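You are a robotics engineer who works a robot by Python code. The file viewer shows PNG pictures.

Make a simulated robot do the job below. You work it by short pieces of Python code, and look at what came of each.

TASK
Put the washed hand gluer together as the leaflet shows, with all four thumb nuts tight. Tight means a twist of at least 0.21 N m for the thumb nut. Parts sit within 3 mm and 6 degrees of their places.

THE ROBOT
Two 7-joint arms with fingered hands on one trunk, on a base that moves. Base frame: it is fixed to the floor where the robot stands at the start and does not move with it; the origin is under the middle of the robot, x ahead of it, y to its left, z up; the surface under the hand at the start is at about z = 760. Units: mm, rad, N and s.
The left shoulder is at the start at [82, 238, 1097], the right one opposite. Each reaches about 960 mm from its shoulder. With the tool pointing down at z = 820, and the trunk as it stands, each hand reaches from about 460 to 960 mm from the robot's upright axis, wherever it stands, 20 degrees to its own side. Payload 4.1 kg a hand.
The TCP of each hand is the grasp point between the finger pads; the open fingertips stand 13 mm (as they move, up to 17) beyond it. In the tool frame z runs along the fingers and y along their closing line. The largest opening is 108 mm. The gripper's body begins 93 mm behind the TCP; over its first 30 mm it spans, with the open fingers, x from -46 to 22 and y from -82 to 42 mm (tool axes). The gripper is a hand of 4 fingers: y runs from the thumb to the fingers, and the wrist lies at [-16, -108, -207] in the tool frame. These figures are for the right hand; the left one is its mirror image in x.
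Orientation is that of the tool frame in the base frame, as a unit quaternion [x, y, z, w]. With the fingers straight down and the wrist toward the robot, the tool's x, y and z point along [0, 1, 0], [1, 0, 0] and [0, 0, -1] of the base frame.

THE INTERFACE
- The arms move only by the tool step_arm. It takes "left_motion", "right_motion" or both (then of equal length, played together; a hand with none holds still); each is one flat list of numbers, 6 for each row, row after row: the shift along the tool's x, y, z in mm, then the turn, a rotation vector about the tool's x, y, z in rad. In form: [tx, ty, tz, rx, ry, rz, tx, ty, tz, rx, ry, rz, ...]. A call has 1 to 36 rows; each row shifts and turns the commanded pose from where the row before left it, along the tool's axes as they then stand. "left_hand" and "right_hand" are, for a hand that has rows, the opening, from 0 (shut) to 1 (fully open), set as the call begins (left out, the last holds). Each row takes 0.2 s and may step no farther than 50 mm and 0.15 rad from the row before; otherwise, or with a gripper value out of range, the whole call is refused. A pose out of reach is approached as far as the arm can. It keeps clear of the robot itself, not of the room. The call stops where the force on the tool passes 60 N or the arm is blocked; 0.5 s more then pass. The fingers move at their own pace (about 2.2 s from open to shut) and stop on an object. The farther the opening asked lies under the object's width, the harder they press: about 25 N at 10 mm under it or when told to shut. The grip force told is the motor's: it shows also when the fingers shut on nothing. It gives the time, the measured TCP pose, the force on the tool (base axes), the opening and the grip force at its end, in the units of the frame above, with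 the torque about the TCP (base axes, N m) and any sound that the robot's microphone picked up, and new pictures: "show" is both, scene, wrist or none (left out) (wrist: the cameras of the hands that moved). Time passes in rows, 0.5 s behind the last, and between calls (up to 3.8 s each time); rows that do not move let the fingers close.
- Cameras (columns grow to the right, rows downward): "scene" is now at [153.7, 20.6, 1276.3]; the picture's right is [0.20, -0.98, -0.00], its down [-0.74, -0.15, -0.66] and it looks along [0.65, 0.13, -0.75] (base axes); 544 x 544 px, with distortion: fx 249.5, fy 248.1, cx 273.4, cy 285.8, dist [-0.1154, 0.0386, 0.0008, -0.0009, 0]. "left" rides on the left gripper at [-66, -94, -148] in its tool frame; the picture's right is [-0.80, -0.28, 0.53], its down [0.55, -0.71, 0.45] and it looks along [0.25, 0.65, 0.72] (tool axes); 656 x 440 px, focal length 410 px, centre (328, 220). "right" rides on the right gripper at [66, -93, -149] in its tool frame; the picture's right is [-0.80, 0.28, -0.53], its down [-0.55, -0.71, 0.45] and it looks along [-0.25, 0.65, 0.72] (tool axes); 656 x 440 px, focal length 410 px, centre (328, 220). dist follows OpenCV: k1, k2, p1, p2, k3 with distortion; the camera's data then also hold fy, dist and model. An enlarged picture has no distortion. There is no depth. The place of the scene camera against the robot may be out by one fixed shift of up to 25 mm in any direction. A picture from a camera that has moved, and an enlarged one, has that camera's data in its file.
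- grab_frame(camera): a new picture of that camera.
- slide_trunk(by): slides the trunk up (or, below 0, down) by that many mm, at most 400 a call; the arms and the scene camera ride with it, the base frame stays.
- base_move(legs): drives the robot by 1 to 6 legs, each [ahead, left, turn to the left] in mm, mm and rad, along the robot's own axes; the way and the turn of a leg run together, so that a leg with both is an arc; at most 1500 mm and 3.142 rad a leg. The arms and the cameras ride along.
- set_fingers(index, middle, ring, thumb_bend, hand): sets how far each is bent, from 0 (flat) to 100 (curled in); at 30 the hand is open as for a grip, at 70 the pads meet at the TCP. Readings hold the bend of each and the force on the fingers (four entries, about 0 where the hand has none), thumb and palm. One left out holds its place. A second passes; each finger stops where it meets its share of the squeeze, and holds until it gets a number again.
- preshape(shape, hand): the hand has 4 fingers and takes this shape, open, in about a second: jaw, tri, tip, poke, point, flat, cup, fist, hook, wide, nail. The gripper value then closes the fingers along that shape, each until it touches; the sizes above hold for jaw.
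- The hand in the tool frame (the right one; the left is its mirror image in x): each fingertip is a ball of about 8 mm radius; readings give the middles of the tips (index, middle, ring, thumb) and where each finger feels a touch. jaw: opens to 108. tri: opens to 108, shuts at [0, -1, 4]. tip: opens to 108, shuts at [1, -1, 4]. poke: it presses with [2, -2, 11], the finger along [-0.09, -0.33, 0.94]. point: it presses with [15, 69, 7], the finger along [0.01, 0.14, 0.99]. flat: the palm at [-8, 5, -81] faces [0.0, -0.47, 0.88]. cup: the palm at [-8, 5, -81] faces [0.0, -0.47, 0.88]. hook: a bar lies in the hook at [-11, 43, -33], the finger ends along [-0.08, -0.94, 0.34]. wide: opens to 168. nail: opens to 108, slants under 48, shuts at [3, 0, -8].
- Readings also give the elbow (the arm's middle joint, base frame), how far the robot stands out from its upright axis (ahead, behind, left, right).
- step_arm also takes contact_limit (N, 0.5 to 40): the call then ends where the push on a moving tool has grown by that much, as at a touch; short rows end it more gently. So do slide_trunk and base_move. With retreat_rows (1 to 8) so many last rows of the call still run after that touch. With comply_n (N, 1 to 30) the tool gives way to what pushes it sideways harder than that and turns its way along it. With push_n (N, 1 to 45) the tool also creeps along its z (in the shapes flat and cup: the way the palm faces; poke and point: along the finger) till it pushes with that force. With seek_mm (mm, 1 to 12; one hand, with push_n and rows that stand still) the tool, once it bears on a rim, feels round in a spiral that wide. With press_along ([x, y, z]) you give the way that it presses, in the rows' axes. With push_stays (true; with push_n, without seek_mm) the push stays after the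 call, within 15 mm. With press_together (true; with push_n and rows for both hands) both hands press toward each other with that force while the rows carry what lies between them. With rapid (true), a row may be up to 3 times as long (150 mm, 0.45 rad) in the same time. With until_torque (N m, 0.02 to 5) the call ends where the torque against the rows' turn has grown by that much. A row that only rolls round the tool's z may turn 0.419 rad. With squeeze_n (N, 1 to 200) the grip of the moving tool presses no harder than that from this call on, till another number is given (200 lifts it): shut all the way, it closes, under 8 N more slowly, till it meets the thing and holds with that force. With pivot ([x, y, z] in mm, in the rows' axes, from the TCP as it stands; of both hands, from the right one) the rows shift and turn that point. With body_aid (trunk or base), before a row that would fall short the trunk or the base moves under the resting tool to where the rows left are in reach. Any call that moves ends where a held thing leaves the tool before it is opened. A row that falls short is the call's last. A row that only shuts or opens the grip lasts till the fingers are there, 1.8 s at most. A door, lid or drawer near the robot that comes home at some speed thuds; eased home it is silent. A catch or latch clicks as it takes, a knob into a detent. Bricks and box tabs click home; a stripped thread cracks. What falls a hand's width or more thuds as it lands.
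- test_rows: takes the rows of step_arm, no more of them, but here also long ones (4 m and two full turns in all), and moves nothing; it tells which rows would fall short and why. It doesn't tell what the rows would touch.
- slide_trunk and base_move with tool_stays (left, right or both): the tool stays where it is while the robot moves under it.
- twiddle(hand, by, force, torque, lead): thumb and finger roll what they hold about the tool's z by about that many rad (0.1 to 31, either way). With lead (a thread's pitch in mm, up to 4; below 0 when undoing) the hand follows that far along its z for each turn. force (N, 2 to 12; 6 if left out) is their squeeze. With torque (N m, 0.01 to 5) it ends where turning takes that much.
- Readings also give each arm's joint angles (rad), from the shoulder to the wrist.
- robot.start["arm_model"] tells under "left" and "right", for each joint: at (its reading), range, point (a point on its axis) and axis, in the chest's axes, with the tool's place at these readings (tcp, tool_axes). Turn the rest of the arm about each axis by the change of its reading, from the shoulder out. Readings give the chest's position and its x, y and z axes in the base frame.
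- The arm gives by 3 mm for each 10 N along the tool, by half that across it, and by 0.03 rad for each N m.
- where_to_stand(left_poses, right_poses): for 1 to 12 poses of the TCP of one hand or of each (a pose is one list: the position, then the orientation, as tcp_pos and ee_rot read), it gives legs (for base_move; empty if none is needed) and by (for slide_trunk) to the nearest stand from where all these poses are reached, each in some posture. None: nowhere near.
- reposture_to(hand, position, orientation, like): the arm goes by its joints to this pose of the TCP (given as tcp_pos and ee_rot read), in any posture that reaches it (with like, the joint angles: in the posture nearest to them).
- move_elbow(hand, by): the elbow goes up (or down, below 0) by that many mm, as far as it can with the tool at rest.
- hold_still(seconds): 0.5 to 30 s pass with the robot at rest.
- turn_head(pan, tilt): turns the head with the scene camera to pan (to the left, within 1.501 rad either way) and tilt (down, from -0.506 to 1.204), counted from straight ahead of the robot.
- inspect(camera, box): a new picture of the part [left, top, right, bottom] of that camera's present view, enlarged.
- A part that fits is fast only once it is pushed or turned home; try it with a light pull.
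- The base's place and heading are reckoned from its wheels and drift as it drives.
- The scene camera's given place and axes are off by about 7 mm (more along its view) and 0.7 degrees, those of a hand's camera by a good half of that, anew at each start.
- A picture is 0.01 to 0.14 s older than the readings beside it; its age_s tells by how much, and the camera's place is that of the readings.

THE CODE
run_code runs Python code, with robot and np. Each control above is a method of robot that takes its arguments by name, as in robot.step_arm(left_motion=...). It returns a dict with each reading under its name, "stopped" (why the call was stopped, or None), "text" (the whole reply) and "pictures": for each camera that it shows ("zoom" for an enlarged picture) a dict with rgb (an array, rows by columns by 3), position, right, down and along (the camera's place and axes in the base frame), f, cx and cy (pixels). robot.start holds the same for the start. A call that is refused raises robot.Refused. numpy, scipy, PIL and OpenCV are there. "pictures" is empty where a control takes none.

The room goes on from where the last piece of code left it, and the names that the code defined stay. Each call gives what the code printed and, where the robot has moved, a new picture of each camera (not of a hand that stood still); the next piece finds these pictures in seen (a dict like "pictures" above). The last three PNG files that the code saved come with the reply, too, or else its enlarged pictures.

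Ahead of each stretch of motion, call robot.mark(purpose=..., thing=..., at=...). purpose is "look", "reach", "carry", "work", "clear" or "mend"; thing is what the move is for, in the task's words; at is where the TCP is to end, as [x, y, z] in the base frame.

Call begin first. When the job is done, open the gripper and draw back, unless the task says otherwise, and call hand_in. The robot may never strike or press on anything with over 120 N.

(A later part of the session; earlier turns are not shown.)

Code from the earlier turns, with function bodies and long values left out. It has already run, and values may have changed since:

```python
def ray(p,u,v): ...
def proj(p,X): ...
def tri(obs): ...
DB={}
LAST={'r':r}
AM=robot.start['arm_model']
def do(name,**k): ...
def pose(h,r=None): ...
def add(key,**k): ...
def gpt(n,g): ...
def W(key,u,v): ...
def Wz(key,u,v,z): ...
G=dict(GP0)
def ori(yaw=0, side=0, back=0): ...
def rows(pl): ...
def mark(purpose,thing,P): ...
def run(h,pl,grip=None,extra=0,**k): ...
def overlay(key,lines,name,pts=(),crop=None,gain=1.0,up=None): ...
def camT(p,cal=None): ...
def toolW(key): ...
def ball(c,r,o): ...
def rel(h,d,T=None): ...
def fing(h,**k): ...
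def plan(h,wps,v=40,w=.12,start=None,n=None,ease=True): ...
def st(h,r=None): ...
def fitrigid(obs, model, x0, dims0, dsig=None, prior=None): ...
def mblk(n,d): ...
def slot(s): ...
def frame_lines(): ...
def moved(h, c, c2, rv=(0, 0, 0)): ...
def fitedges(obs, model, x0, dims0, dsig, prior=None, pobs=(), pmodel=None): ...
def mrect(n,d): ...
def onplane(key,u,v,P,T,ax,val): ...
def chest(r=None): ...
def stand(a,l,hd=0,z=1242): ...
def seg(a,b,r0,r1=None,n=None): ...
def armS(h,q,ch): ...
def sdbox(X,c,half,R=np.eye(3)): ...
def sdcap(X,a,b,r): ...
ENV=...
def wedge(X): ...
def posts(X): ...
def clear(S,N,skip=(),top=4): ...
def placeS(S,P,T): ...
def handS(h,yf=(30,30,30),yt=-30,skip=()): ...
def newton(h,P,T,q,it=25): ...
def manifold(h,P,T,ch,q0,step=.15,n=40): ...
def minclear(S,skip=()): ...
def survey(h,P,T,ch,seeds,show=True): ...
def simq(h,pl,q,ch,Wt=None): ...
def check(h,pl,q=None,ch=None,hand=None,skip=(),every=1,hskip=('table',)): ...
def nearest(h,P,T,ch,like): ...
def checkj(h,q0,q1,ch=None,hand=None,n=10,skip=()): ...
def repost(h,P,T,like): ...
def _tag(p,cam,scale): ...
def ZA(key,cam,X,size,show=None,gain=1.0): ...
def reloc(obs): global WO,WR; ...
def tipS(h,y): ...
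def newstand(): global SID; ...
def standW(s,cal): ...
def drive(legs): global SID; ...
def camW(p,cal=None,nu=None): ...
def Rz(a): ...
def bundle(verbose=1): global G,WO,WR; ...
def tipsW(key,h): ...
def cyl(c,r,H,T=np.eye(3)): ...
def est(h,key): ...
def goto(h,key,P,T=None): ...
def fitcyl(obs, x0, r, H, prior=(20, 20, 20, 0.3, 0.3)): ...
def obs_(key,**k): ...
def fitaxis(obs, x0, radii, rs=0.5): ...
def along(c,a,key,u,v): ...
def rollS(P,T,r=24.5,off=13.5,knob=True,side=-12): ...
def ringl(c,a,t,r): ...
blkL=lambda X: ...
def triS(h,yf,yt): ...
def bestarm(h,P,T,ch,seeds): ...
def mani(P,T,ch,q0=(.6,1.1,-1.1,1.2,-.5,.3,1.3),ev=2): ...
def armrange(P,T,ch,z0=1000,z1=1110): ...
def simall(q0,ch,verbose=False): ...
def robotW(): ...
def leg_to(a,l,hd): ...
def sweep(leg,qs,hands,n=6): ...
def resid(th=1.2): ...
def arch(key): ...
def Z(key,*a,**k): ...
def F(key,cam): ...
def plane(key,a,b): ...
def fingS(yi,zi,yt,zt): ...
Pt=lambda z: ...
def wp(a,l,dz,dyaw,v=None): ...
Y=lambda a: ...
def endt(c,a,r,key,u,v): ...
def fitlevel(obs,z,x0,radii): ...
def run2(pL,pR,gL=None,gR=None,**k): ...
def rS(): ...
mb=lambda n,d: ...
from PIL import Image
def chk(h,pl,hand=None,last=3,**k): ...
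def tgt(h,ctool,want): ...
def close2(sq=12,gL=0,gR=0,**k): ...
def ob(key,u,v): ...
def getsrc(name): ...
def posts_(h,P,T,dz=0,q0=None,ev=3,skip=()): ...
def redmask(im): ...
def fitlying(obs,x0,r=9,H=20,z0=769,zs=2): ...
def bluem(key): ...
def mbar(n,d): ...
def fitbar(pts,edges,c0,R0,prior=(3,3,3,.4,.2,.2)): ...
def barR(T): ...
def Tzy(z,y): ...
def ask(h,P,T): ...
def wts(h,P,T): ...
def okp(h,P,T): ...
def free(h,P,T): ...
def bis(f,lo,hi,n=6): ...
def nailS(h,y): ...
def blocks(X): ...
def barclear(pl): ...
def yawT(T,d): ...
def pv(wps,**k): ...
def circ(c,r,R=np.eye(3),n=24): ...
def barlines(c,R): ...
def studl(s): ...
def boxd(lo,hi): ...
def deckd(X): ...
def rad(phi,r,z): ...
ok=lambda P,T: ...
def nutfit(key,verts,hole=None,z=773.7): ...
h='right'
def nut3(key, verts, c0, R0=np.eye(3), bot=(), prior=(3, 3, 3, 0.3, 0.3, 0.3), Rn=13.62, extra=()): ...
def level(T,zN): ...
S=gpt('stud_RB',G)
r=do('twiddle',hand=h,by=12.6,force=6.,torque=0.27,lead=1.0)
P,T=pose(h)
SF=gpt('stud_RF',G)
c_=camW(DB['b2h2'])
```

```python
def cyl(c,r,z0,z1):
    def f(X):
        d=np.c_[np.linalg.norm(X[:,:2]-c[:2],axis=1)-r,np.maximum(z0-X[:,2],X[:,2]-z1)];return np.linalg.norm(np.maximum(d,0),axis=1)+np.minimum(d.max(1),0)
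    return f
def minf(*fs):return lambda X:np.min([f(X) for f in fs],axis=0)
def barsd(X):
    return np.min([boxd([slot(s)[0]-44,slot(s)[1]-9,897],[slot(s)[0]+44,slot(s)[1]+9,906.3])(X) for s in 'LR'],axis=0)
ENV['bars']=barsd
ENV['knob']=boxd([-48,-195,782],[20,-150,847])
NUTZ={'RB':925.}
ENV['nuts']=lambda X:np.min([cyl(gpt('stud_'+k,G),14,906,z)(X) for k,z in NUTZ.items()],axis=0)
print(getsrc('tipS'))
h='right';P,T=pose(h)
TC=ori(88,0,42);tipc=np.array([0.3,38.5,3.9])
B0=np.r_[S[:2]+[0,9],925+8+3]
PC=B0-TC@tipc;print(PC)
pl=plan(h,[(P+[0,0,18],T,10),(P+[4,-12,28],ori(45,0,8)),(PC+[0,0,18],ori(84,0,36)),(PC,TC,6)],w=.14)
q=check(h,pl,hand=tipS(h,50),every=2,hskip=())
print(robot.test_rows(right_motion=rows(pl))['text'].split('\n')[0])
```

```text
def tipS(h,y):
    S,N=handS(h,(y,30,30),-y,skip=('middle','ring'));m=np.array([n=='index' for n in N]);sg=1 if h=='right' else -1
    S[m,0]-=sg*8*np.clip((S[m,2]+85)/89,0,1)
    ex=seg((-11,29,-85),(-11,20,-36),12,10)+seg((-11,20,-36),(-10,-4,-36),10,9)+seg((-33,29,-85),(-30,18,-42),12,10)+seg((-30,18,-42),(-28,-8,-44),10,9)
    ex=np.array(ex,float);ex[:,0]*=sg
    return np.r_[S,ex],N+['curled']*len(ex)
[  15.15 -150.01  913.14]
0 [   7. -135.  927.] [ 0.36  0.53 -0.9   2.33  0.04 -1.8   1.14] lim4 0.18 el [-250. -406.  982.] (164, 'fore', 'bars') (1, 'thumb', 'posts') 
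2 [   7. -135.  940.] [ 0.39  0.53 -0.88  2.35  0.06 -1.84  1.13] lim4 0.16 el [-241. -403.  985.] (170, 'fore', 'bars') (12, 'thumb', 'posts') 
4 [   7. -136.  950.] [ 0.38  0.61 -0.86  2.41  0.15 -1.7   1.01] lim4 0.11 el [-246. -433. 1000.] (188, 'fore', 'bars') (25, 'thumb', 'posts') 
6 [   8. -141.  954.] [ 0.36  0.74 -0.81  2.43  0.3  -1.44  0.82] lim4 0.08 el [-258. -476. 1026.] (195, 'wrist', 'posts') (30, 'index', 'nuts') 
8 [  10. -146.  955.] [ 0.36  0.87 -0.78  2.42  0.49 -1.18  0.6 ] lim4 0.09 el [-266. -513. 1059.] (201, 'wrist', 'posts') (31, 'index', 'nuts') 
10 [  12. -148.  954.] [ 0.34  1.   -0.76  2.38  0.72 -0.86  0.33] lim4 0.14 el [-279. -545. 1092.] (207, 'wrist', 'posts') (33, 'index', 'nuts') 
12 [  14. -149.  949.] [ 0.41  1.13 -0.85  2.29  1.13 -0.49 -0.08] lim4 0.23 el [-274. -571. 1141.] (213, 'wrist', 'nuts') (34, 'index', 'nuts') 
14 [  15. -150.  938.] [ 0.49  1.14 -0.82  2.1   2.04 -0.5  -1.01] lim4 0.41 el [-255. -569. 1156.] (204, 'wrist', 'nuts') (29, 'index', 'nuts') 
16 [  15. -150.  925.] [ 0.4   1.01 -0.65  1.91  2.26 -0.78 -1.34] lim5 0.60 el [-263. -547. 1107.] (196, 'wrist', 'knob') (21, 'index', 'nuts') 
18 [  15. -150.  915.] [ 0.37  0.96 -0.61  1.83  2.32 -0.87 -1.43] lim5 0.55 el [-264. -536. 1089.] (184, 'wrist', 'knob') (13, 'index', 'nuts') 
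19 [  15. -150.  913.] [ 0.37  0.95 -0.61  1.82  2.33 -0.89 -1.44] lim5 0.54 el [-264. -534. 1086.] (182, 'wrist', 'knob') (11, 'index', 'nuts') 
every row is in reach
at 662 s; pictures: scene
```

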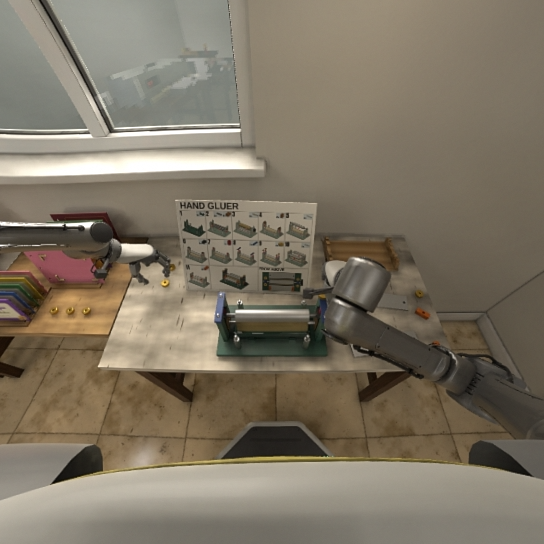

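```python
TC=ori(88,0,38);tipc=np.array([0.,61.2,3.2])
B0=np.r_[S[:2]+[0,9],925+8+4]
PC=B0-TC@tipc;print(PC)
pl=plan(h,[(P+[0,0,18],T,10),(P+[4,-20,26],ori(48,0,6)),(PC+[0,0,22],ori(84,0,30)),(PC,TC,6)],w=.14)
q=check(h,pl,hand=tipS(h,61),every=2,hskip=())
print(robot.test_rows(right_motion=rows(pl))['text'].split('\n')[0])
```

```text
[  14.19 -168.97  901.84]
0 [   7. -135.  927.] [ 0.36  0.53 -0.9   2.33  0.04 -1.8   1.14] lim4 0.18 el [-250. -406.  982.] (164, 'fore', 'bars') (4, 'thumb', 'posts') 
2 [   7. -135.  940.] [ 0.39  0.53 -0.88  2.35  0.06 -1.85  1.13] lim4 0.16 el [-241. -403.  985.] (170, 'fore', 'bars') (15, 'thumb', 'posts') 
4 [   7. -137.  949.] [ 0.38  0.62 -0.85  2.4   0.17 -1.69  1.  ] lim4 0.11 el [-245. -435. 1001.] (189, 'fore', 'bars') (27, 'thumb', 'posts') 
6 [   8. -143.  952.] [ 0.36  0.75 -0.8   2.43  0.34 -1.44  0.8 ] lim4 0.09 el [-256. -479. 1029.] (195, 'wrist', 'posts') (36, 'index', 'nuts') 
8 [  10. -151.  953.] [ 0.37  0.89 -0.77  2.41  0.56 -1.19  0.56] lim4 0.10 el [-263. -517. 1065.] (204, 'wrist', 'posts') (34, 'index', 'nuts') 
10 [  11. -158.  952.] [ 0.37  1.02 -0.75  2.36  0.82 -0.88  0.25] lim4 0.15 el [-273. -549. 1102.] (215, 'wrist', 'posts') (33, 'index', 'nuts') 
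12 [  13. -165.  943.] [ 0.42  1.15 -0.81  2.26  1.3  -0.56 -0.25] lim4 0.25 el [-271. -573. 1149.] (221, 'wrist', 'nuts') (29, 'index', 'nuts') 
14 [  14. -169.  927.] [ 0.44  1.11 -0.73  2.05  2.01 -0.67 -1.04] lim4 0.46 el [-263. -566. 1141.] (215, 'wrist', 'nuts') (20, 'index', 'nuts') 
16 [  14. -169.  914.] [ 0.38  1.02 -0.63  1.92  2.17 -0.82 -1.27] lim4 0.59 el [-268. -551. 1109.] (208, 'wrist', 'knob') (12, 'index', 'nuts') 
18 [  14. -169.  904.] [ 0.36  0.97 -0.59  1.84  2.24 -0.9  -1.37] lim5 0.63 el [-270. -541. 1092.] (196, 'wrist', 'table') (5, 'index', 'nuts') 
19 [  14. -169.  902.] [ 0.35  0.96 -0.59  1.83  2.25 -0.92 -1.39] lim5 0.61 el [-271. -539. 1088.] (191, 'wrist', 'table') (3, 'index', 'nuts') 
every row is in reach
at 664 s; pictures: scene
```

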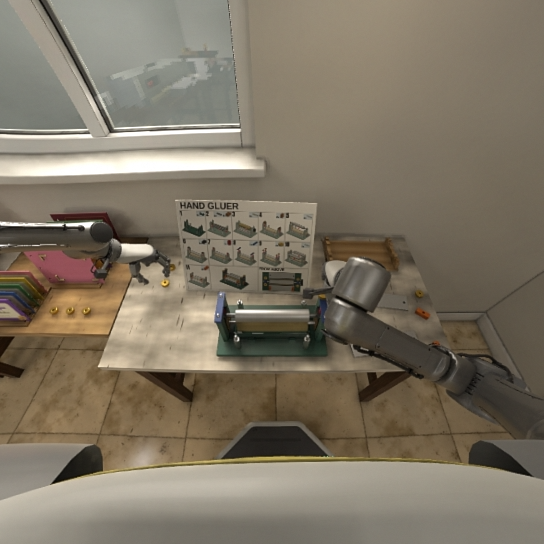

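```python
mark('reach','thumb nut',PC)
r=run(h,pl)
P,T=pose(h);print('ball',P+T@np.array(r['right_fingertips'][0]))
ZA('k1','right',S+[0,0,10],110,'a.png',gain=1.3)
ZA('k2','scene',S+[0,0,5],50,'b.png')
```

```text
right t 669.0 P [  14.3  -167.39  903.  ] F [-0.24  0.44  0.1 ] M [-0.01  0.03 -0.01] w 99.9 grip 0.0 ff [0.0, 0.1, 0.0, 0.0, 0.0, 0.0]
   q [0.346, 0.953, -0.572, 1.826, 2.241, -0.929, -1.389] elbow [-271.57 -538.28 1082.1 ] chest z 1289.8
   err [0.12 1.58 1.16] rot deg [0.37 0.25 0.11]
    ["right joints allow a turn about the tool's z of: [0.698, -2.443]"]
ball [  16.11 -117.55  938.77]
at 671 s; pictures: scene, right, a.png, b.png
```

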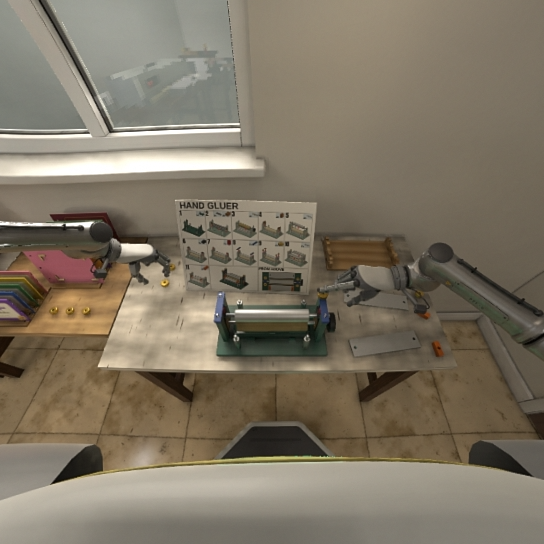

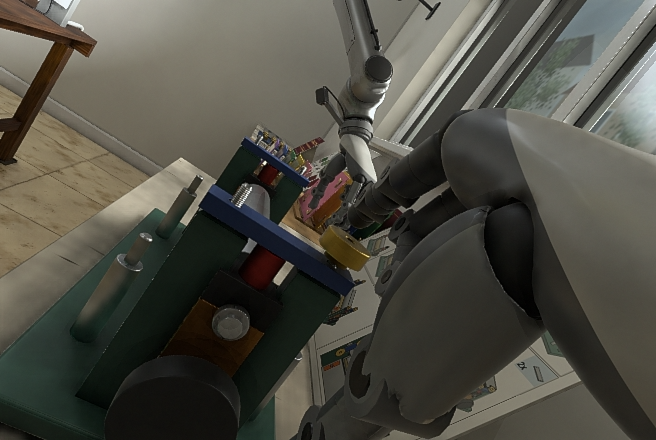

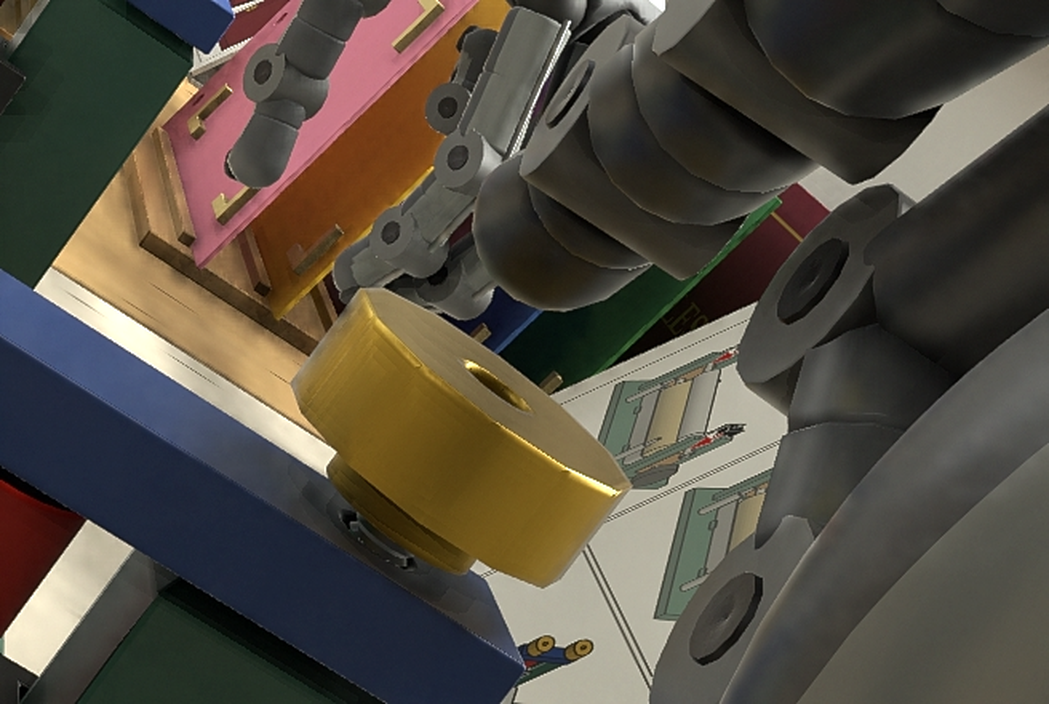

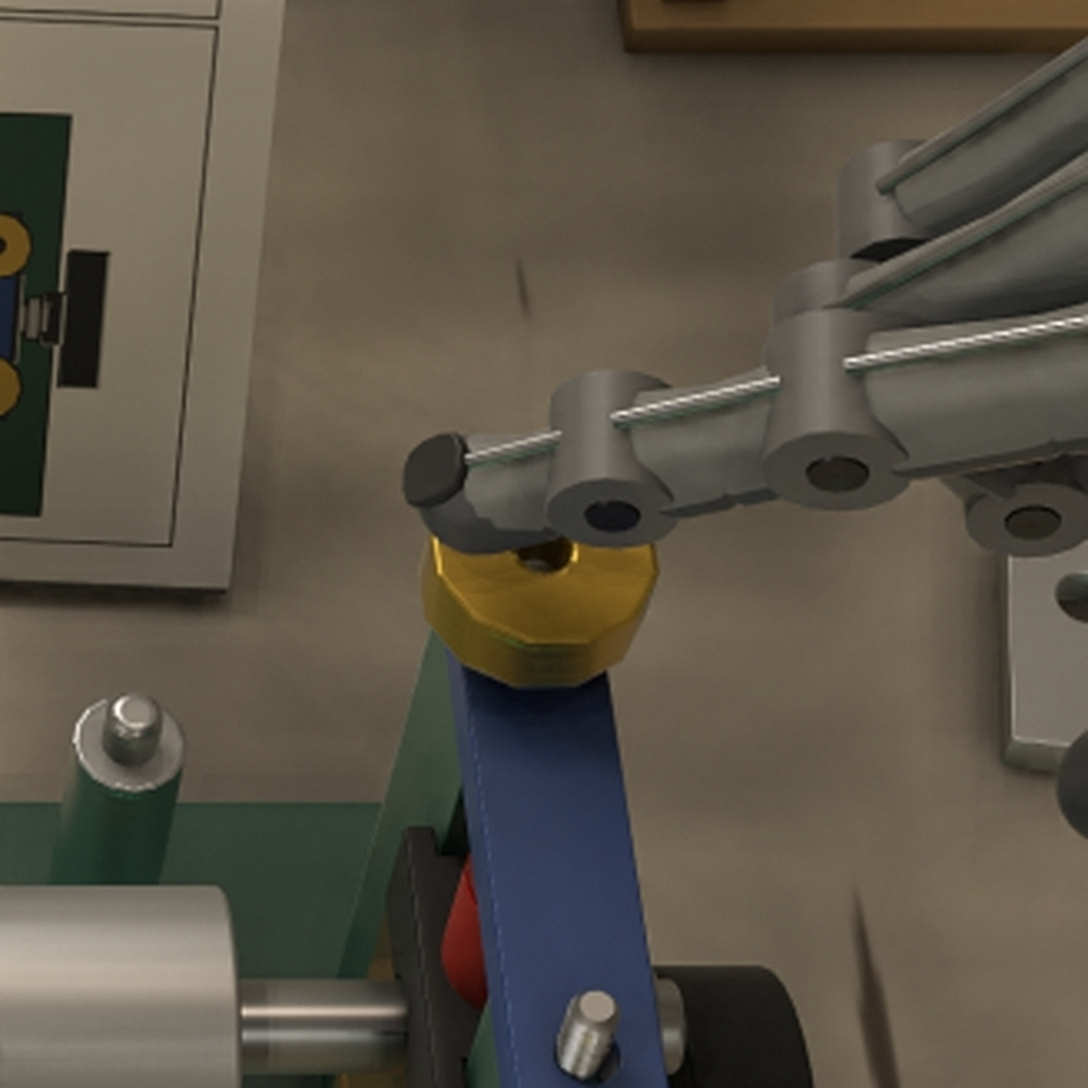

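```python
ZA('k3','right',S+[0,0,-6],62,'a.png',gain=1.8)
def zat(key,u,v,c2,r):
    # height where the ray meets the near side of a vertical cylinder
    p,d=ray(*W(key,u,v));e=p[:2]-c2[:2];a=d[:2]@d[:2];b=e@d[:2];D=b*b-a*(e@e-r*r)
    t=(-b-np.sqrt(max(D,0)))/a;return (p+t*d)[2].round(2),np.sqrt(max(e@e-b*b/a,0)).round(2)
print('hole',zat('k1',498,386,S,0),zat('k2',541,551,S,0))
print('hub edges',zat('k1',327,470,S,0),zat('k1',473,567,S,0))
overlay('k3',[circ(np.r_[S[:2],906],3.75),circ(np.r_[S[:2],925],13.6)],'b.png',gain=1.8)
```

```text
hole (np.float64(925.14), np.float64(0.28)) (np.float64(923.7), np.float64(0.13))
hub edges (np.float64(910.7), np.float64(7.48)) (np.float64(911.68), np.float64(7.15))
at 673 s; pictures: a.png, b.png
```

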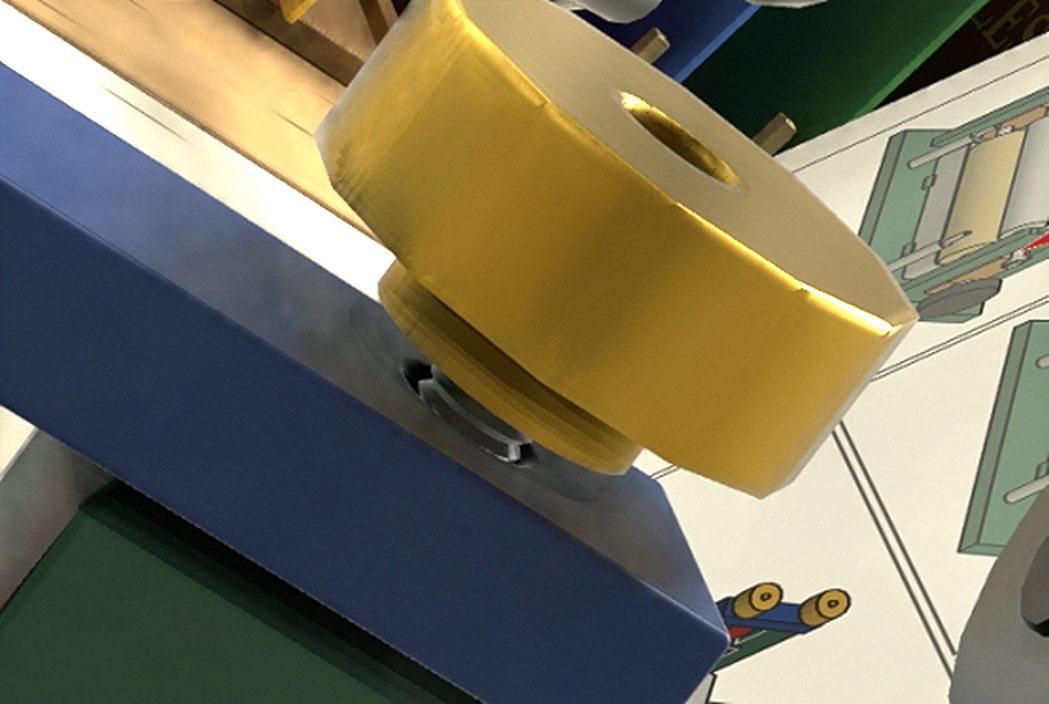

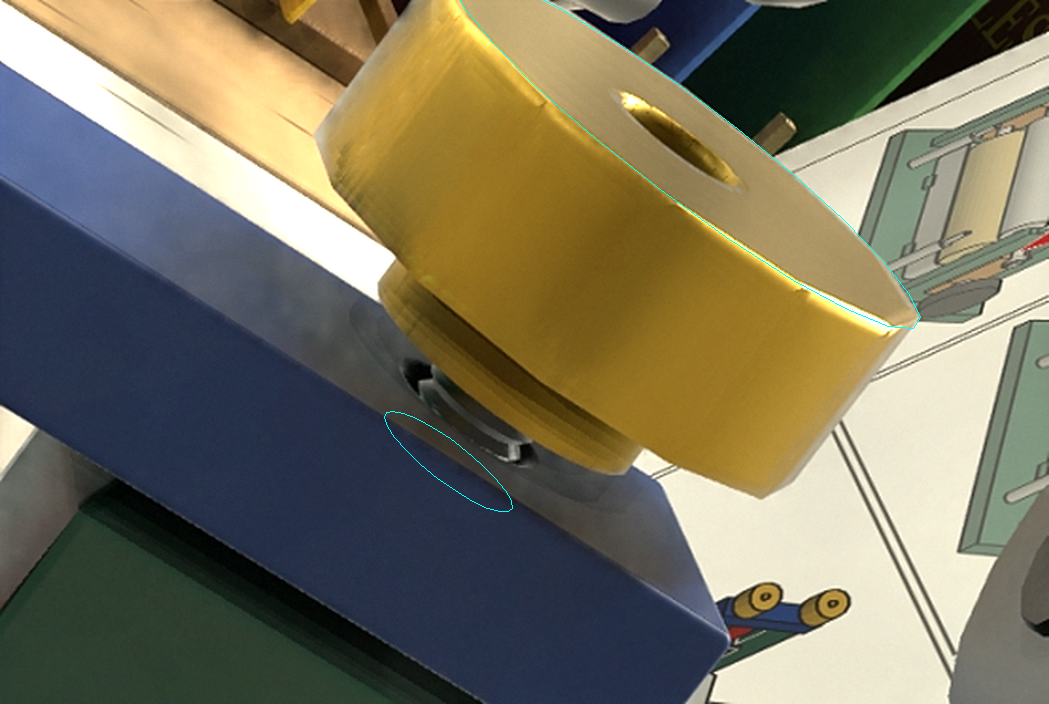

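```python
def ballW(h):
    P,T=pose(h);return P+T@np.array(LAST['r'][h+'_fingertips'][0])
def crank(h,S,turns,rad_=9.,n=10,push=4.):
    P,T=pose(h);b=ballW(h);off=P-b;a0=np.arctan2(b[1]-S[1],b[0]-S[0])
    pl=[(P,T)]+[(np.r_[S[:2]+rad_*np.array([np.cos(a0-2*np.pi*k/n),np.sin(a0-2*np.pi*k/n)]),b[2]]+off,T) for k in range(1,int(round(turns*n))+1)]
    return run(h,pl,push_n=push,press_along=[float(v) for v in T.T@[0,0,-1.]])
P,T=pose(h);b=ballW(h)
d=np.r_[S[:2]+[0,9]-b[:2],0]
mark('work','thumb nut',P+d-[0,0,7])
pl=plan(h,[(P+d-[0,0,4],T,3),(P+d-[0,0,8.5],T,1.5)],ease=False)
r=run(h,pl,contact_limit=2.5);print('ball',ballW(h))
r=crank(h,S,3.0);print('ball',ballW(h),r['right_fingertips'][0])
ZA('k3','right',S+[0,0,-4],70,'a.png',gain=1.8)
```

```text
right t 675.0 P [  13.61 -169.16  894.1 ] F [-0.69 -0.79  1.7 ] M [ 0.04 -0.02  0.01] w 100.0 grip 0.1 ff [1.3, 0.1, 0.1, 0.1, 0.0, 0.0]
   q [0.339, 0.941, -0.571, 1.803, 2.239, -0.942, -1.408] elbow [-276.24 -534.52 1078.1 ] chest z 1289.8
   right_touch [[0.6, 58.7, 8.2], None, None, None]
   err [-0.52 -0.53 -0.4 ] rot deg [-0.  0.  0.]
    ["right joints allow a turn about the tool's z of: [0.698, -2.443]"]
ball [  15.94 -118.67  930.14]
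right t 681.6 P [  13.19 -170.83  901.  ] F [-1.68 -1.54  4.8 ] M [ 0.25 -0.03  0.09] w 99.1 grip 0.1 ff [4.6, 0.1, 0.0, 0.0, 0.0, 0.0]
   q [0.321, 0.927, -0.527, 1.815, 2.218, -0.967, -1.381] elbow [-281.31 -531.9  1071.6 ] chest z 1291.4
   right_touch [[1.7, 49.0, 9.9], None, None, None]
   err [-0.43 -1.54  6.9 ] rot deg [ 0.41 -0.02  0.16]
    ["right joints allow a turn about the tool's z of: [0.698, -2.443]"]
ball [  13.24 -126.62  928.54] [1.4, 51.7, 6.2]
at 682 s; pictures: scene, a.png
```

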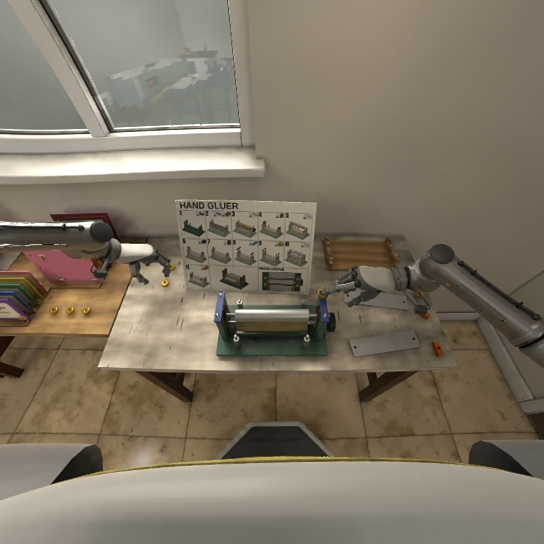

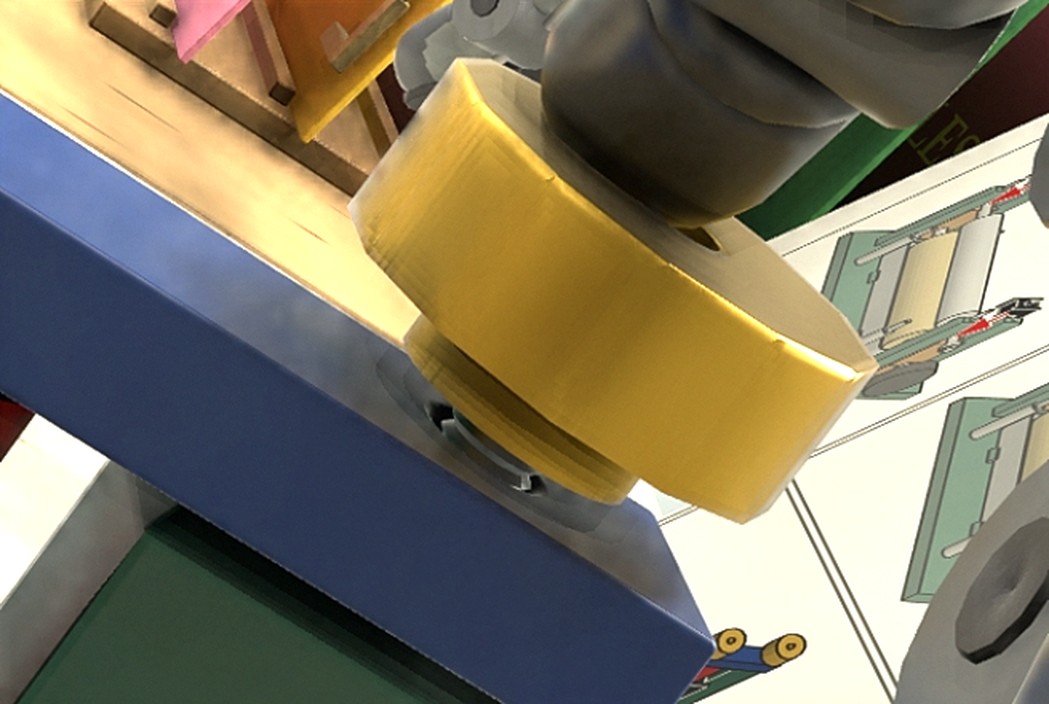

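```python
print('hole',zat('k3',680,225,S,0),'hub',zat('k3',404,345,S,0),zat('k3',632,495,S,0), LAST['r']['right_bend'])
P,T=pose(h);cp,C=chest();lo,hi=np.array(AM[h]['range']).T
def strokesim(h,Pn,y0,y1,q,ch,n=3,show=True):
    # q: posture at (Pn, ori(y0))
    out=[]
    for k in range(n):
        for a,b in((y0,y1),(y1,y0)):
            pl=[(Pn,ori(y)) for y in np.linspace(a,b,13)]
            Q=simq(h,pl,q,ch);q=Q[-1];out.append(Q)
    Q=np.concatenate(out);m=np.minimum(Q-lo,hi-Q)
    cl=min(clear(*armS(h,qq,ch)[:2],(),1)[0] for qq in Q[::3])
    print('lim',m.min(0).round(2),'min|q6|',np.abs(Q[:,5]).min().round(2),'step',np.abs(np.diff(Q,axis=0)).max().round(2),cl)
    if show:print('   ',out[-2][0].round(2),out[-2][-1].round(2))
    return Q
for dz in(0,120):
  for st_ in('RB','RF'):
    Pn=np.r_[gpt('stud_'+st_,G)[:2],923];ch=(cp+[0,0,dz],C)
    for y0,y1 in((180,0),(195,15),(165,15)):
        pl=plan(h,[(Pn+[0,0,-dz],ori(90)),(Pn+[0,0,-dz],ori(y0))]);q=simq(h,pl,LAST['r'][h+'_joint angles'],(cp,C))[-1]
        print(dz,st_,y0,y1,end=' ');Q=strokesim(h,Pn,y0,y1,q,ch)
```

```text
hole (np.float64(925.9), np.float64(1.32)) hub (np.float64(911.62), np.float64(6.68)) (np.float64(912.64), np.float64(7.96)) [35.0, 93.0, 95.0, 32.0]
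0 RB 180 0 lim [1.59 1.   1.17 0.16 0.84 0.24 1.1 ] min|q6| 0.7 step 0.44 (132, 'wrist', 'leaflet')
    [ 1.19  0.7  -1.31  1.76  1.95 -1.64 -1.88] [ 0.56  0.72 -1.11  2.33  0.18 -1.69  1.38]
0 RB 195 15 lim [1.6  1.03 1.15 0.17 0.85 0.15 0.93] min|q6| 0.71 step 0.43 (132, 'wrist', 'leaflet')
    [ 1.22  0.66 -1.34  1.76  1.9  -1.75 -2.05] [ 0.57  0.82 -1.11  2.35  0.27 -1.46  1.19]
0 RB 165 15 lim [1.6  1.1  1.25 0.17 0.87 0.36 1.29] min|q6| 0.76 step 0.35 (132, 'wrist', 'leaflet')
    [ 1.14  0.75 -1.25  1.78  1.95 -1.55 -1.69] [ 0.55  0.8  -1.08  2.35  0.27 -1.48  1.16]
0 RF 180 0 lim [1.46 0.96 1.15 0.03 0.88 0.18 1.23] min|q6| 0.74 step 0.4 (165, 'wrist', 'nuts')
    [ 1.16  0.77 -1.33  1.98  1.93 -1.56 -1.75] [ 0.42  0.66 -1.11  2.46  0.03 -1.81  1.33]
0 RF 195 15 lim [1.47 1.07 1.13 0.03 0.89 0.21 1.07] min|q6| 0.75 step 0.39 (165, 'wrist', 'nuts')
    [ 1.19  0.71 -1.36  1.98  1.9  -1.67 -1.91] [ 0.43  0.77 -1.1   2.48  0.14 -1.59  1.16]
0 RF 165 15 lim [1.47 1.07 1.23 0.03 0.91 0.37 1.42] min|q6| 0.79 step 0.32 (165, 'wrist', 'nuts')
    [ 1.1   0.82 -1.27  2.    1.92 -1.46 -1.56] [ 0.41  0.75 -1.08  2.48  0.13 -1.6   1.13]
120 RB 180 0 lim [1.28 0.78 1.02 0.44 0.93 0.37 0.95] min|q6| 0.58 step 0.45 (132, 'wrist', 'leaflet')
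    [ 1.09  0.58 -1.46  1.55  1.82 -1.51 -2.03] [ 0.23  0.51 -0.95  2.03 -0.1  -1.42  1.11]
120 RB 195 15 lim [1.32 0.89 0.97 0.44 0.93 0.29 0.79] min|q6| 0.58 step 0.44 (132, 'wrist', 'leaflet')
    [ 1.12  0.53 -1.51  1.55  1.76 -1.59 -2.2 ] [ 0.27  0.62 -0.98  2.06  0.05 -1.25  0.94]
120 RB 165 15 lim [1.31 0.89 1.1  0.44 0.96 0.47 1.14] min|q6| 0.63 step 0.35 (133, 'wrist', 'leaflet')
    [ 1.04  0.63 -1.39  1.57  1.83 -1.43 -1.85] [ 0.25  0.6  -0.95  2.06  0.04 -1.25  0.91]
120 RF 180 0 lim [1.12 0.74 0.99 0.32 1.02 0.44 1.1 ] min|q6| 0.66 step 0.39 (165, 'wrist', 'nuts')
    [ 1.05  0.65 -1.49  1.78  1.77 -1.44 -1.89] [ 0.05  0.45 -0.92  2.14 -0.24 -1.45  1.02]
120 RF 195 15 lim [1.16 0.86 0.94 0.32 1.02 0.35 0.94] min|q6| 0.66 step 0.39 (165, 'wrist', 'nuts')
    [ 1.09  0.6  -1.54  1.78  1.73 -1.53 -2.05] [ 0.1   0.57 -0.95  2.18 -0.08 -1.3   0.87]
120 RF 165 15 lim [1.15 0.86 1.07 0.31 1.04 0.54 1.28] min|q6| 0.69 step 0.31 (165, 'wrist', 'nuts')
    [ 0.99  0.71 -1.42  1.8   1.77 -1.35 -1.71] [ 0.08  0.55 -0.92  2.18 -0.08 -1.3   0.84]
at 682 s; pictures: none, as the robot has not moved
```

```python
P,T=pose(h)
TS=ori(105);PS=np.r_[S[:2],924.2]
mark('reach','thumb nut',PS)
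pl=plan(h,[(P+[0,-2,12],T,8),(PS+[0,-8,26],ori(98,0,12),20),(PS+[0,0,18],TS,12),(PS,TS,7)],w=.12)
q=check(h,pl,hand=tipS(h,40),every=2,hskip=())
```

```text
0 [  13. -171.  901.] [ 0.32  0.93 -0.53  1.81  2.22 -0.97 -1.38] lim5 0.64 el [-280. -534. 1074.] (188, 'wrist', 'table') (-10, 'index', 'nuts') 
2 [  13. -173.  910.] [ 0.33  0.94 -0.52  1.83  2.23 -0.96 -1.36] lim5 0.64 el [-279. -537. 1079.] (197, 'wrist', 'table') (-1, 'index', 'nuts') 
4 [  14. -165.  933.] [ 0.44  1.02 -0.62  1.95  2.09 -0.92 -1.18] lim4 0.57 el [-253. -548. 1114.] (216, 'wrist', 'nuts') (17, 'index', 'nuts') 
6 [  16. -144.  948.] [ 0.62  1.03 -0.77  2.05  1.87 -0.94 -0.92] lim4 0.46 el [-208. -541. 1146.] (210, 'wrist', 'nuts') (25, 'index', 'nuts') 
8 [  16. -131.  949.] [ 0.76  0.99 -0.9   2.09  1.71 -1.04 -0.76] lim4 0.43 el [-169. -520. 1162.] (207, 'wrist', 'nuts') (24, 'thumb', 'nuts') 
10 [  16. -128.  938.] [ 0.83  0.95 -0.97  2.08  1.62 -1.12 -0.72] lim4 0.43 el [-148. -504. 1165.] (198, 'wrist', 'nuts') (19, 'index', 'nuts') 
12 [  16. -128.  926.] [ 0.82  0.94 -0.98  2.07  1.6  -1.11 -0.73] lim4 0.44 el [-150. -502. 1159.] (188, 'wrist', 'nuts') (18, 'index', 'nuts') 
13 [  16. -128.  924.] [ 0.81  0.93 -0.99  2.07  1.6  -1.11 -0.74] lim4 0.45 el [-150. -502. 1158.] (186, 'wrist', 'nuts') (18, 'index', 'nuts')
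at 682 s; pictures: none, as the robot has not moved
```

```python
pl=plan(h,[(P+[0,-2,24],T,16),(PS+[0,-12,28],ori(98,0,14),20),(PS+[0,0,18],TS,12),(PS,TS,6)],w=.12)
r=run(h,pl,grip=0.40)
print(r['right_fingertips'])
Z('n1i','right',[230,220,440,390],'a.png',gain=1.3)
ZA('n1j','scene',S+[0,0,5],50,'b.png')
```

```text
right t 687.5 P [  16.2  -125.56  922.3 ] F [-0.09  0.04  0.2 ] M [-0.03  0.03  0.02] w 44.1 grip 0.1 ff [0.0, 0.1, 0.0, 0.1, 0.0, 0.1]
   q [0.805, 0.929, -0.986, 2.068, 1.58, -1.115, -0.728] elbow [-150.13 -499.99 1154.1 ] chest z 1291.5
   err [ 0.26  2.24 -1.9 ] rot deg [-0.45  0.15 -0.16]
    ["right joints allow a turn about the tool's z of: [2.094, -2.967]"]
[[-0.6, 28.8, 3.4], [-8.6, -4.2, -50.9], [-27.1, -7.7, -60.0], [-2.0, -28.9, 3.4]]
at 687 s; pictures: scene, right, a.png, b.png
```

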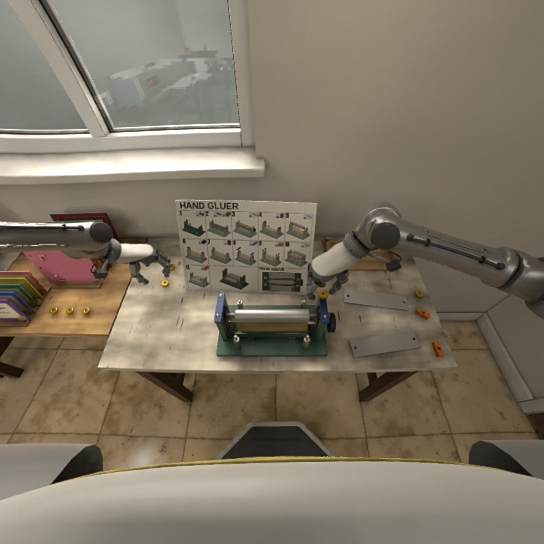

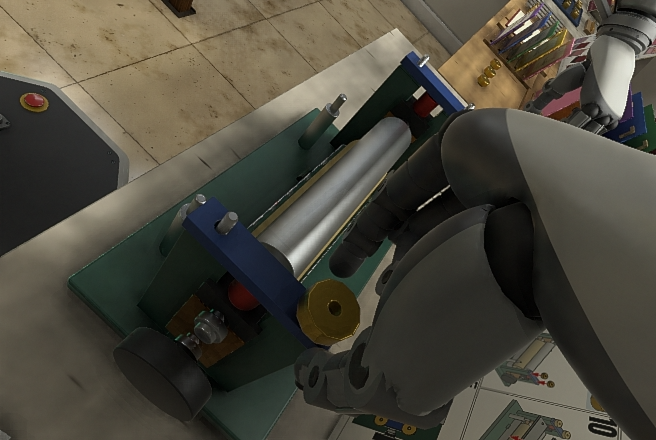

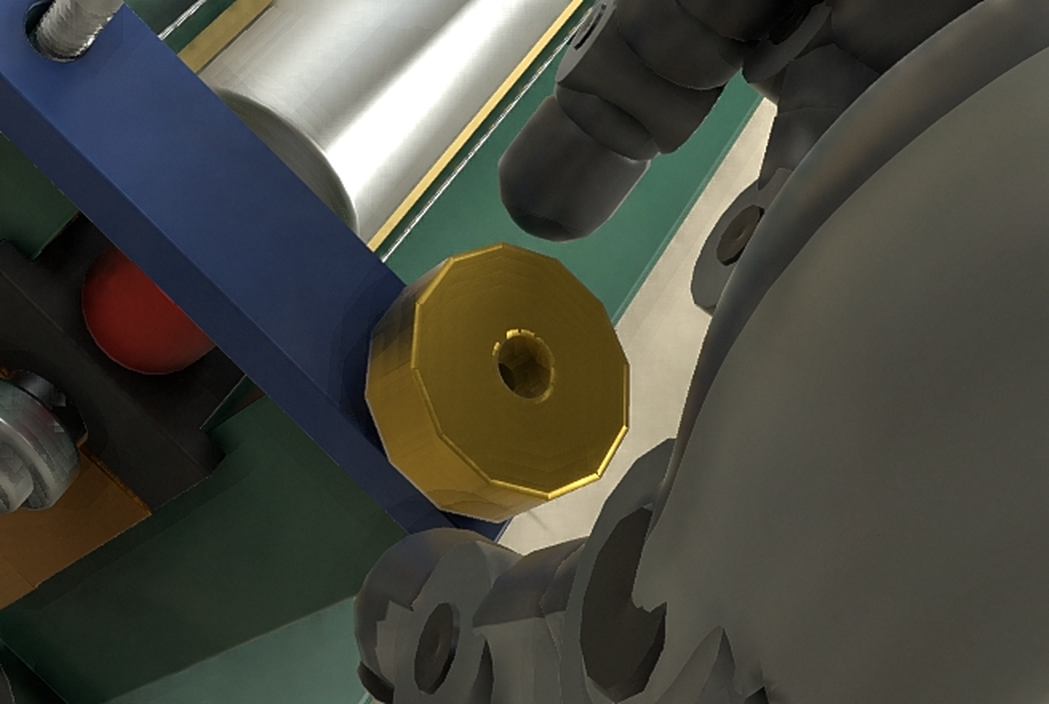

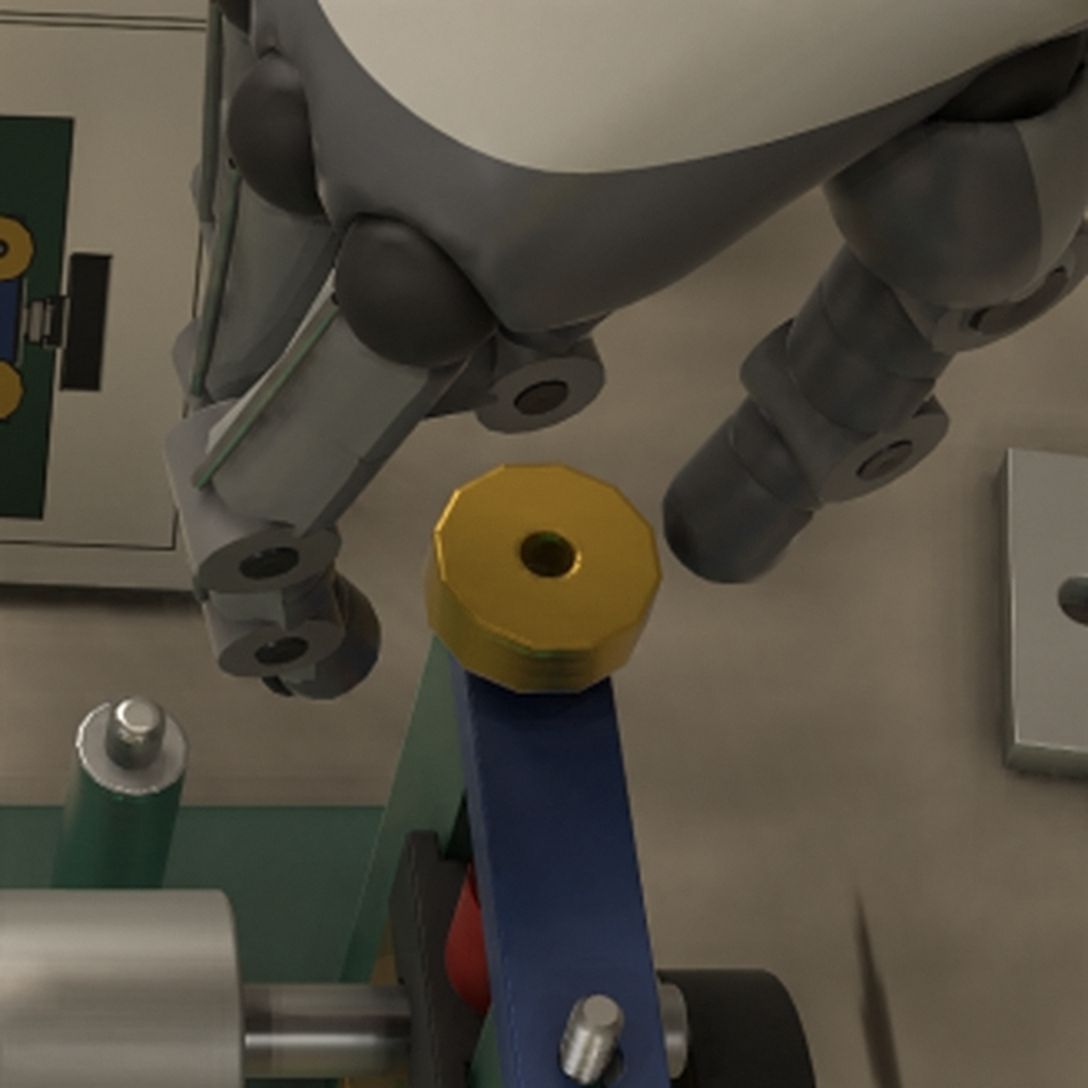

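```python
add('n1j',stud_RF=(600,1011),pin_RB=(139,713));bundle(0)
P,T=pose(h)
c,R=nut3('n1i',[(503,245),(555,259),(600,303),(627,364),(627,426),(598,474),(549,497),(490,481),(443,436),(415,369),(417,304),(450,259)],S+[0,0,6],bot=[(365,397),(392,461),(437,509),(496,521)],extra=[('n1i',524,366,2),('n1j',549,555,2),('n1j',503,465,0),('n1j',561,464,0),('n1j',616,485,0),('n1j',652,527,0),('n1j',660,575,0),('n1j',641,621,0),('n1j',595,648,0),('n1j',534,649,0),('n1j',475,625,0),('n1j',439,580,0),('n1j',435,532,0),('n1j',456,489,0)])
print(T.T@(c-P),tri([W('n1i',524,366),W('n1j',549,555)]))
```

```text
nut top [  16.64 -127.9   923.17] tilt [-0.4 -1. ] vertex ang 15.9 sd [0.03 0.02 0.04] [0.2 0.2 0.1] rms 2.17
[ 0.18 -2.39 -0.85] (array([  16.53, -128.05,  923.28]), [0.3334516598859942, 0.33345165988596315])
at 687 s; pictures: none, as the robot has not moved
```

```python
P,T=pose(h)
mark('work','thumb nut',np.r_[c[:2],P[2]])
r=run(h,[(P,T),(P+T@[0.2,-2.2,0],T)])
r=do('twiddle',hand=h,by=1.05,force=8.);st(h,r)
print([l for l in r['text'].split('\n') if not l.startswith(('left_','right_','trunk','robot x','stands','chest','head'))],r['right_fingertips'])
P,T=pose(h);print(np.degrees(np.arctan2(T[1,1],T[0,1])))
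```

```text
right t 688.2 P [  17.02 -127.12  922.2 ] F [0.11 0.5  0.4 ] M [0.01 0.02 0.01] w 40.9 grip 0.1 ff [0.0, 0.1, 0.0, 0.0, 0.0, 0.1]
   q [0.805, 0.93, -0.984, 2.065, 1.585, -1.117, -0.735] elbow [-151.98 -498.48 1155.9 ] chest z 1291.5
   err [ 0.45  0.6  -0.12] rot deg [0. 0. 0.]
    ["right joints allow a turn about the tool's z of: [2.094, -2.967]"]
right t 695.9 P [  16.93 -124.89  923.3 ] F [-0.45 -0.02  0.1 ] M [0. 0. 0.] w 30.4 grip 0.1 ff [0.1, 0.0, 0.0, 0.0, 0.0, 0.0]
   q [0.475, 0.838, -0.885, 2.316, 0.6, -1.213, 0.511] elbow [-227.92 -497.53 1064.2 ] chest z 1290.8
['t: 695.9', 'fingers rolled: 1.047', 'strokes: 1'] [[0.6, 22.4, 4.8], [-9.0, -3.7, -52.2], [-27.1, -6.9, -60.2], [-0.9, -24.6, 3.1]]
45.064222814520285
at 696 s; pictures: scene, right
```

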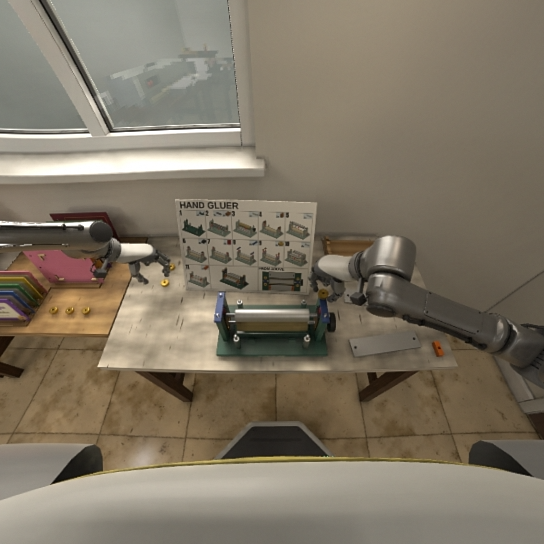

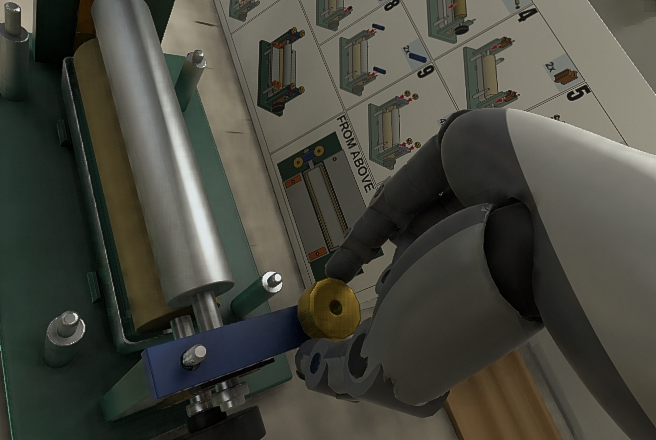

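```python
def yawof(h):
    T=pose(h)[1];y=np.degrees(np.arctan2(T[1,1],T[0,1]))
    if h=='right' and y<-60:y+=360
    if h=='left' and y>60:y-=360
    return y
def spin(h,P1,y1,step=.27,settle=2):
    # rows that roll the tool to yaw y1; place and tilt are put right in the first rows
    P,T=pose(h);y0=yawof(h);D=np.radians(abs(y1-y0));N=max(3,int(np.ceil(D/step+1.2)))
    wt=np.ones(N);wt[0]=.55;wt[-1]=.45
    if N>4:wt[1]=.9;wt[-2]=.85
    s=np.cumsum(wt)/wt.sum();return [(P,T)]+[(P+(np.array(P1)-P)*u,ori(y0+(y1-y0)*u)) for u in s]
def rrows(pl):
    return rows(pl)
def go(h,pl,**k):
    k[h+'_motion']=k.pop('pre',[])+rows(pl)
    if 'grip' in k:k[h+'_hand']=float(k.pop('grip'))
    r=do('step_arm',**k);p,T=pose(h)
    odd=[l for l in r['text'].split('\n') if not(l.startswith(('left','right_','right joints','t:','trunk travel','robot x','stands out','chest ','head pan')))]
    print('  t %.0f'%r['t'],'P',p.round(1),'yaw %.0f'%yawof(h),'F',r[h+'_wrist_force'],'Mz',r[h+'_moment'][2],'w',r[h+'_width'],'ff',r[h+'_finger forces'][0],r[h+'_finger forces'][4],'q',np.round(r[h+'_joint angles'],1),odd or '')
    return r
print(getsrc('rows'));print(getsrc('do'))
pl=spin(h,np.r_[S[:2],923.2],181)
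print(robot.test_rows(right_motion=rows(pl))['text'].split('\n')[0], len(pl))
q=chk(h,pl,hand=tipS(h,26),hskip=('nuts',))
```

```text
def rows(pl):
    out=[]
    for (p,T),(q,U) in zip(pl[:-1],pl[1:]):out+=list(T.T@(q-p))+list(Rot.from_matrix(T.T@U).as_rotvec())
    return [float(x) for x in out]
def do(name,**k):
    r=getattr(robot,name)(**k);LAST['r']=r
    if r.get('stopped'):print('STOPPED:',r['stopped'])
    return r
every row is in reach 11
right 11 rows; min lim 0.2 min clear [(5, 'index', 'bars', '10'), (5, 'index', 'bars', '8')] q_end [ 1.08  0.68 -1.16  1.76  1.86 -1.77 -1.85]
at 696 s; pictures: scene
```

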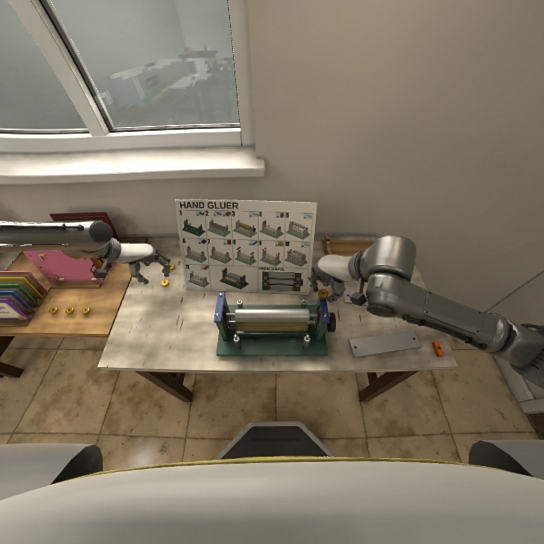

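```python
def rolls(D,step=.27):
    N=max(2,int(np.ceil(abs(D)/step+1.2)));wt=np.ones(N);wt[0]=.55;wt[-1]=.45
    if N>4:wt[1]=.9;wt[-2]=.85
    return [float(x) for w_ in wt/wt.sum() for x in(0,0,0,0,0,D*w_)]
def say(h,r):
    p,T=pose(h)
    odd=[l[:150] for l in r['text'].split('\n') if not(l.startswith(('left','right_','right joints','t:','trunk travel','robot x','stands out','chest ','head pan')))]
    print('  t %.0f'%r['t'],'P',p.round(1),'yaw %.0f'%yawof(h),'F',r[h+'_wrist_force'],'Mz',r[h+'_moment'][2],'w',r[h+'_width'],'ff',r[h+'_finger forces'][0],r[h+'_finger forces'][4],'q',np.round(r[h+'_joint angles'],1),odd or '')
def sa(h,m,grip=None,**k):
    k[h+'_motion']=m
    if grip is not None:k[h+'_hand']=float(grip)
    r=do('step_arm',**k);say(h,r);return r
def windback(h,Pc,y0,op=0.37):
    P,T=pose(h);y=yawof(h)
    m=[0.]*6+rows([(P,T),(np.array(Pc,float),ori(y))])+rolls(-np.radians(y0-y),.3)
    return sa(h,m,grip=op)
def shut(h,sq=10):return sa(h,[0.]*6,grip=0,squeeze_n=sq)
def turn(h,y1,tq=.15,step=.27):return sa(h,rolls(np.radians(yawof(h)-y1),step),until_torque=tq)
Pc=np.r_[S[:2],923.0]
mark('work','thumb nut',Pc)
r=windback(h,Pc,181)
Z('w1','right',[230,220,440,390],'a.png',gain=1.3)
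```

```text
t 699 P [  15.9 -118.4  922.7] yaw 180 F [-9.6, 26.6, 0.3] Mz -0.87 w 39.0 ff 27.3 0.1 q [ 1.1  0.7 -1.2  1.8  1.9 -1.7 -1.8]
at 699 s; pictures: scene, right, a.png
```

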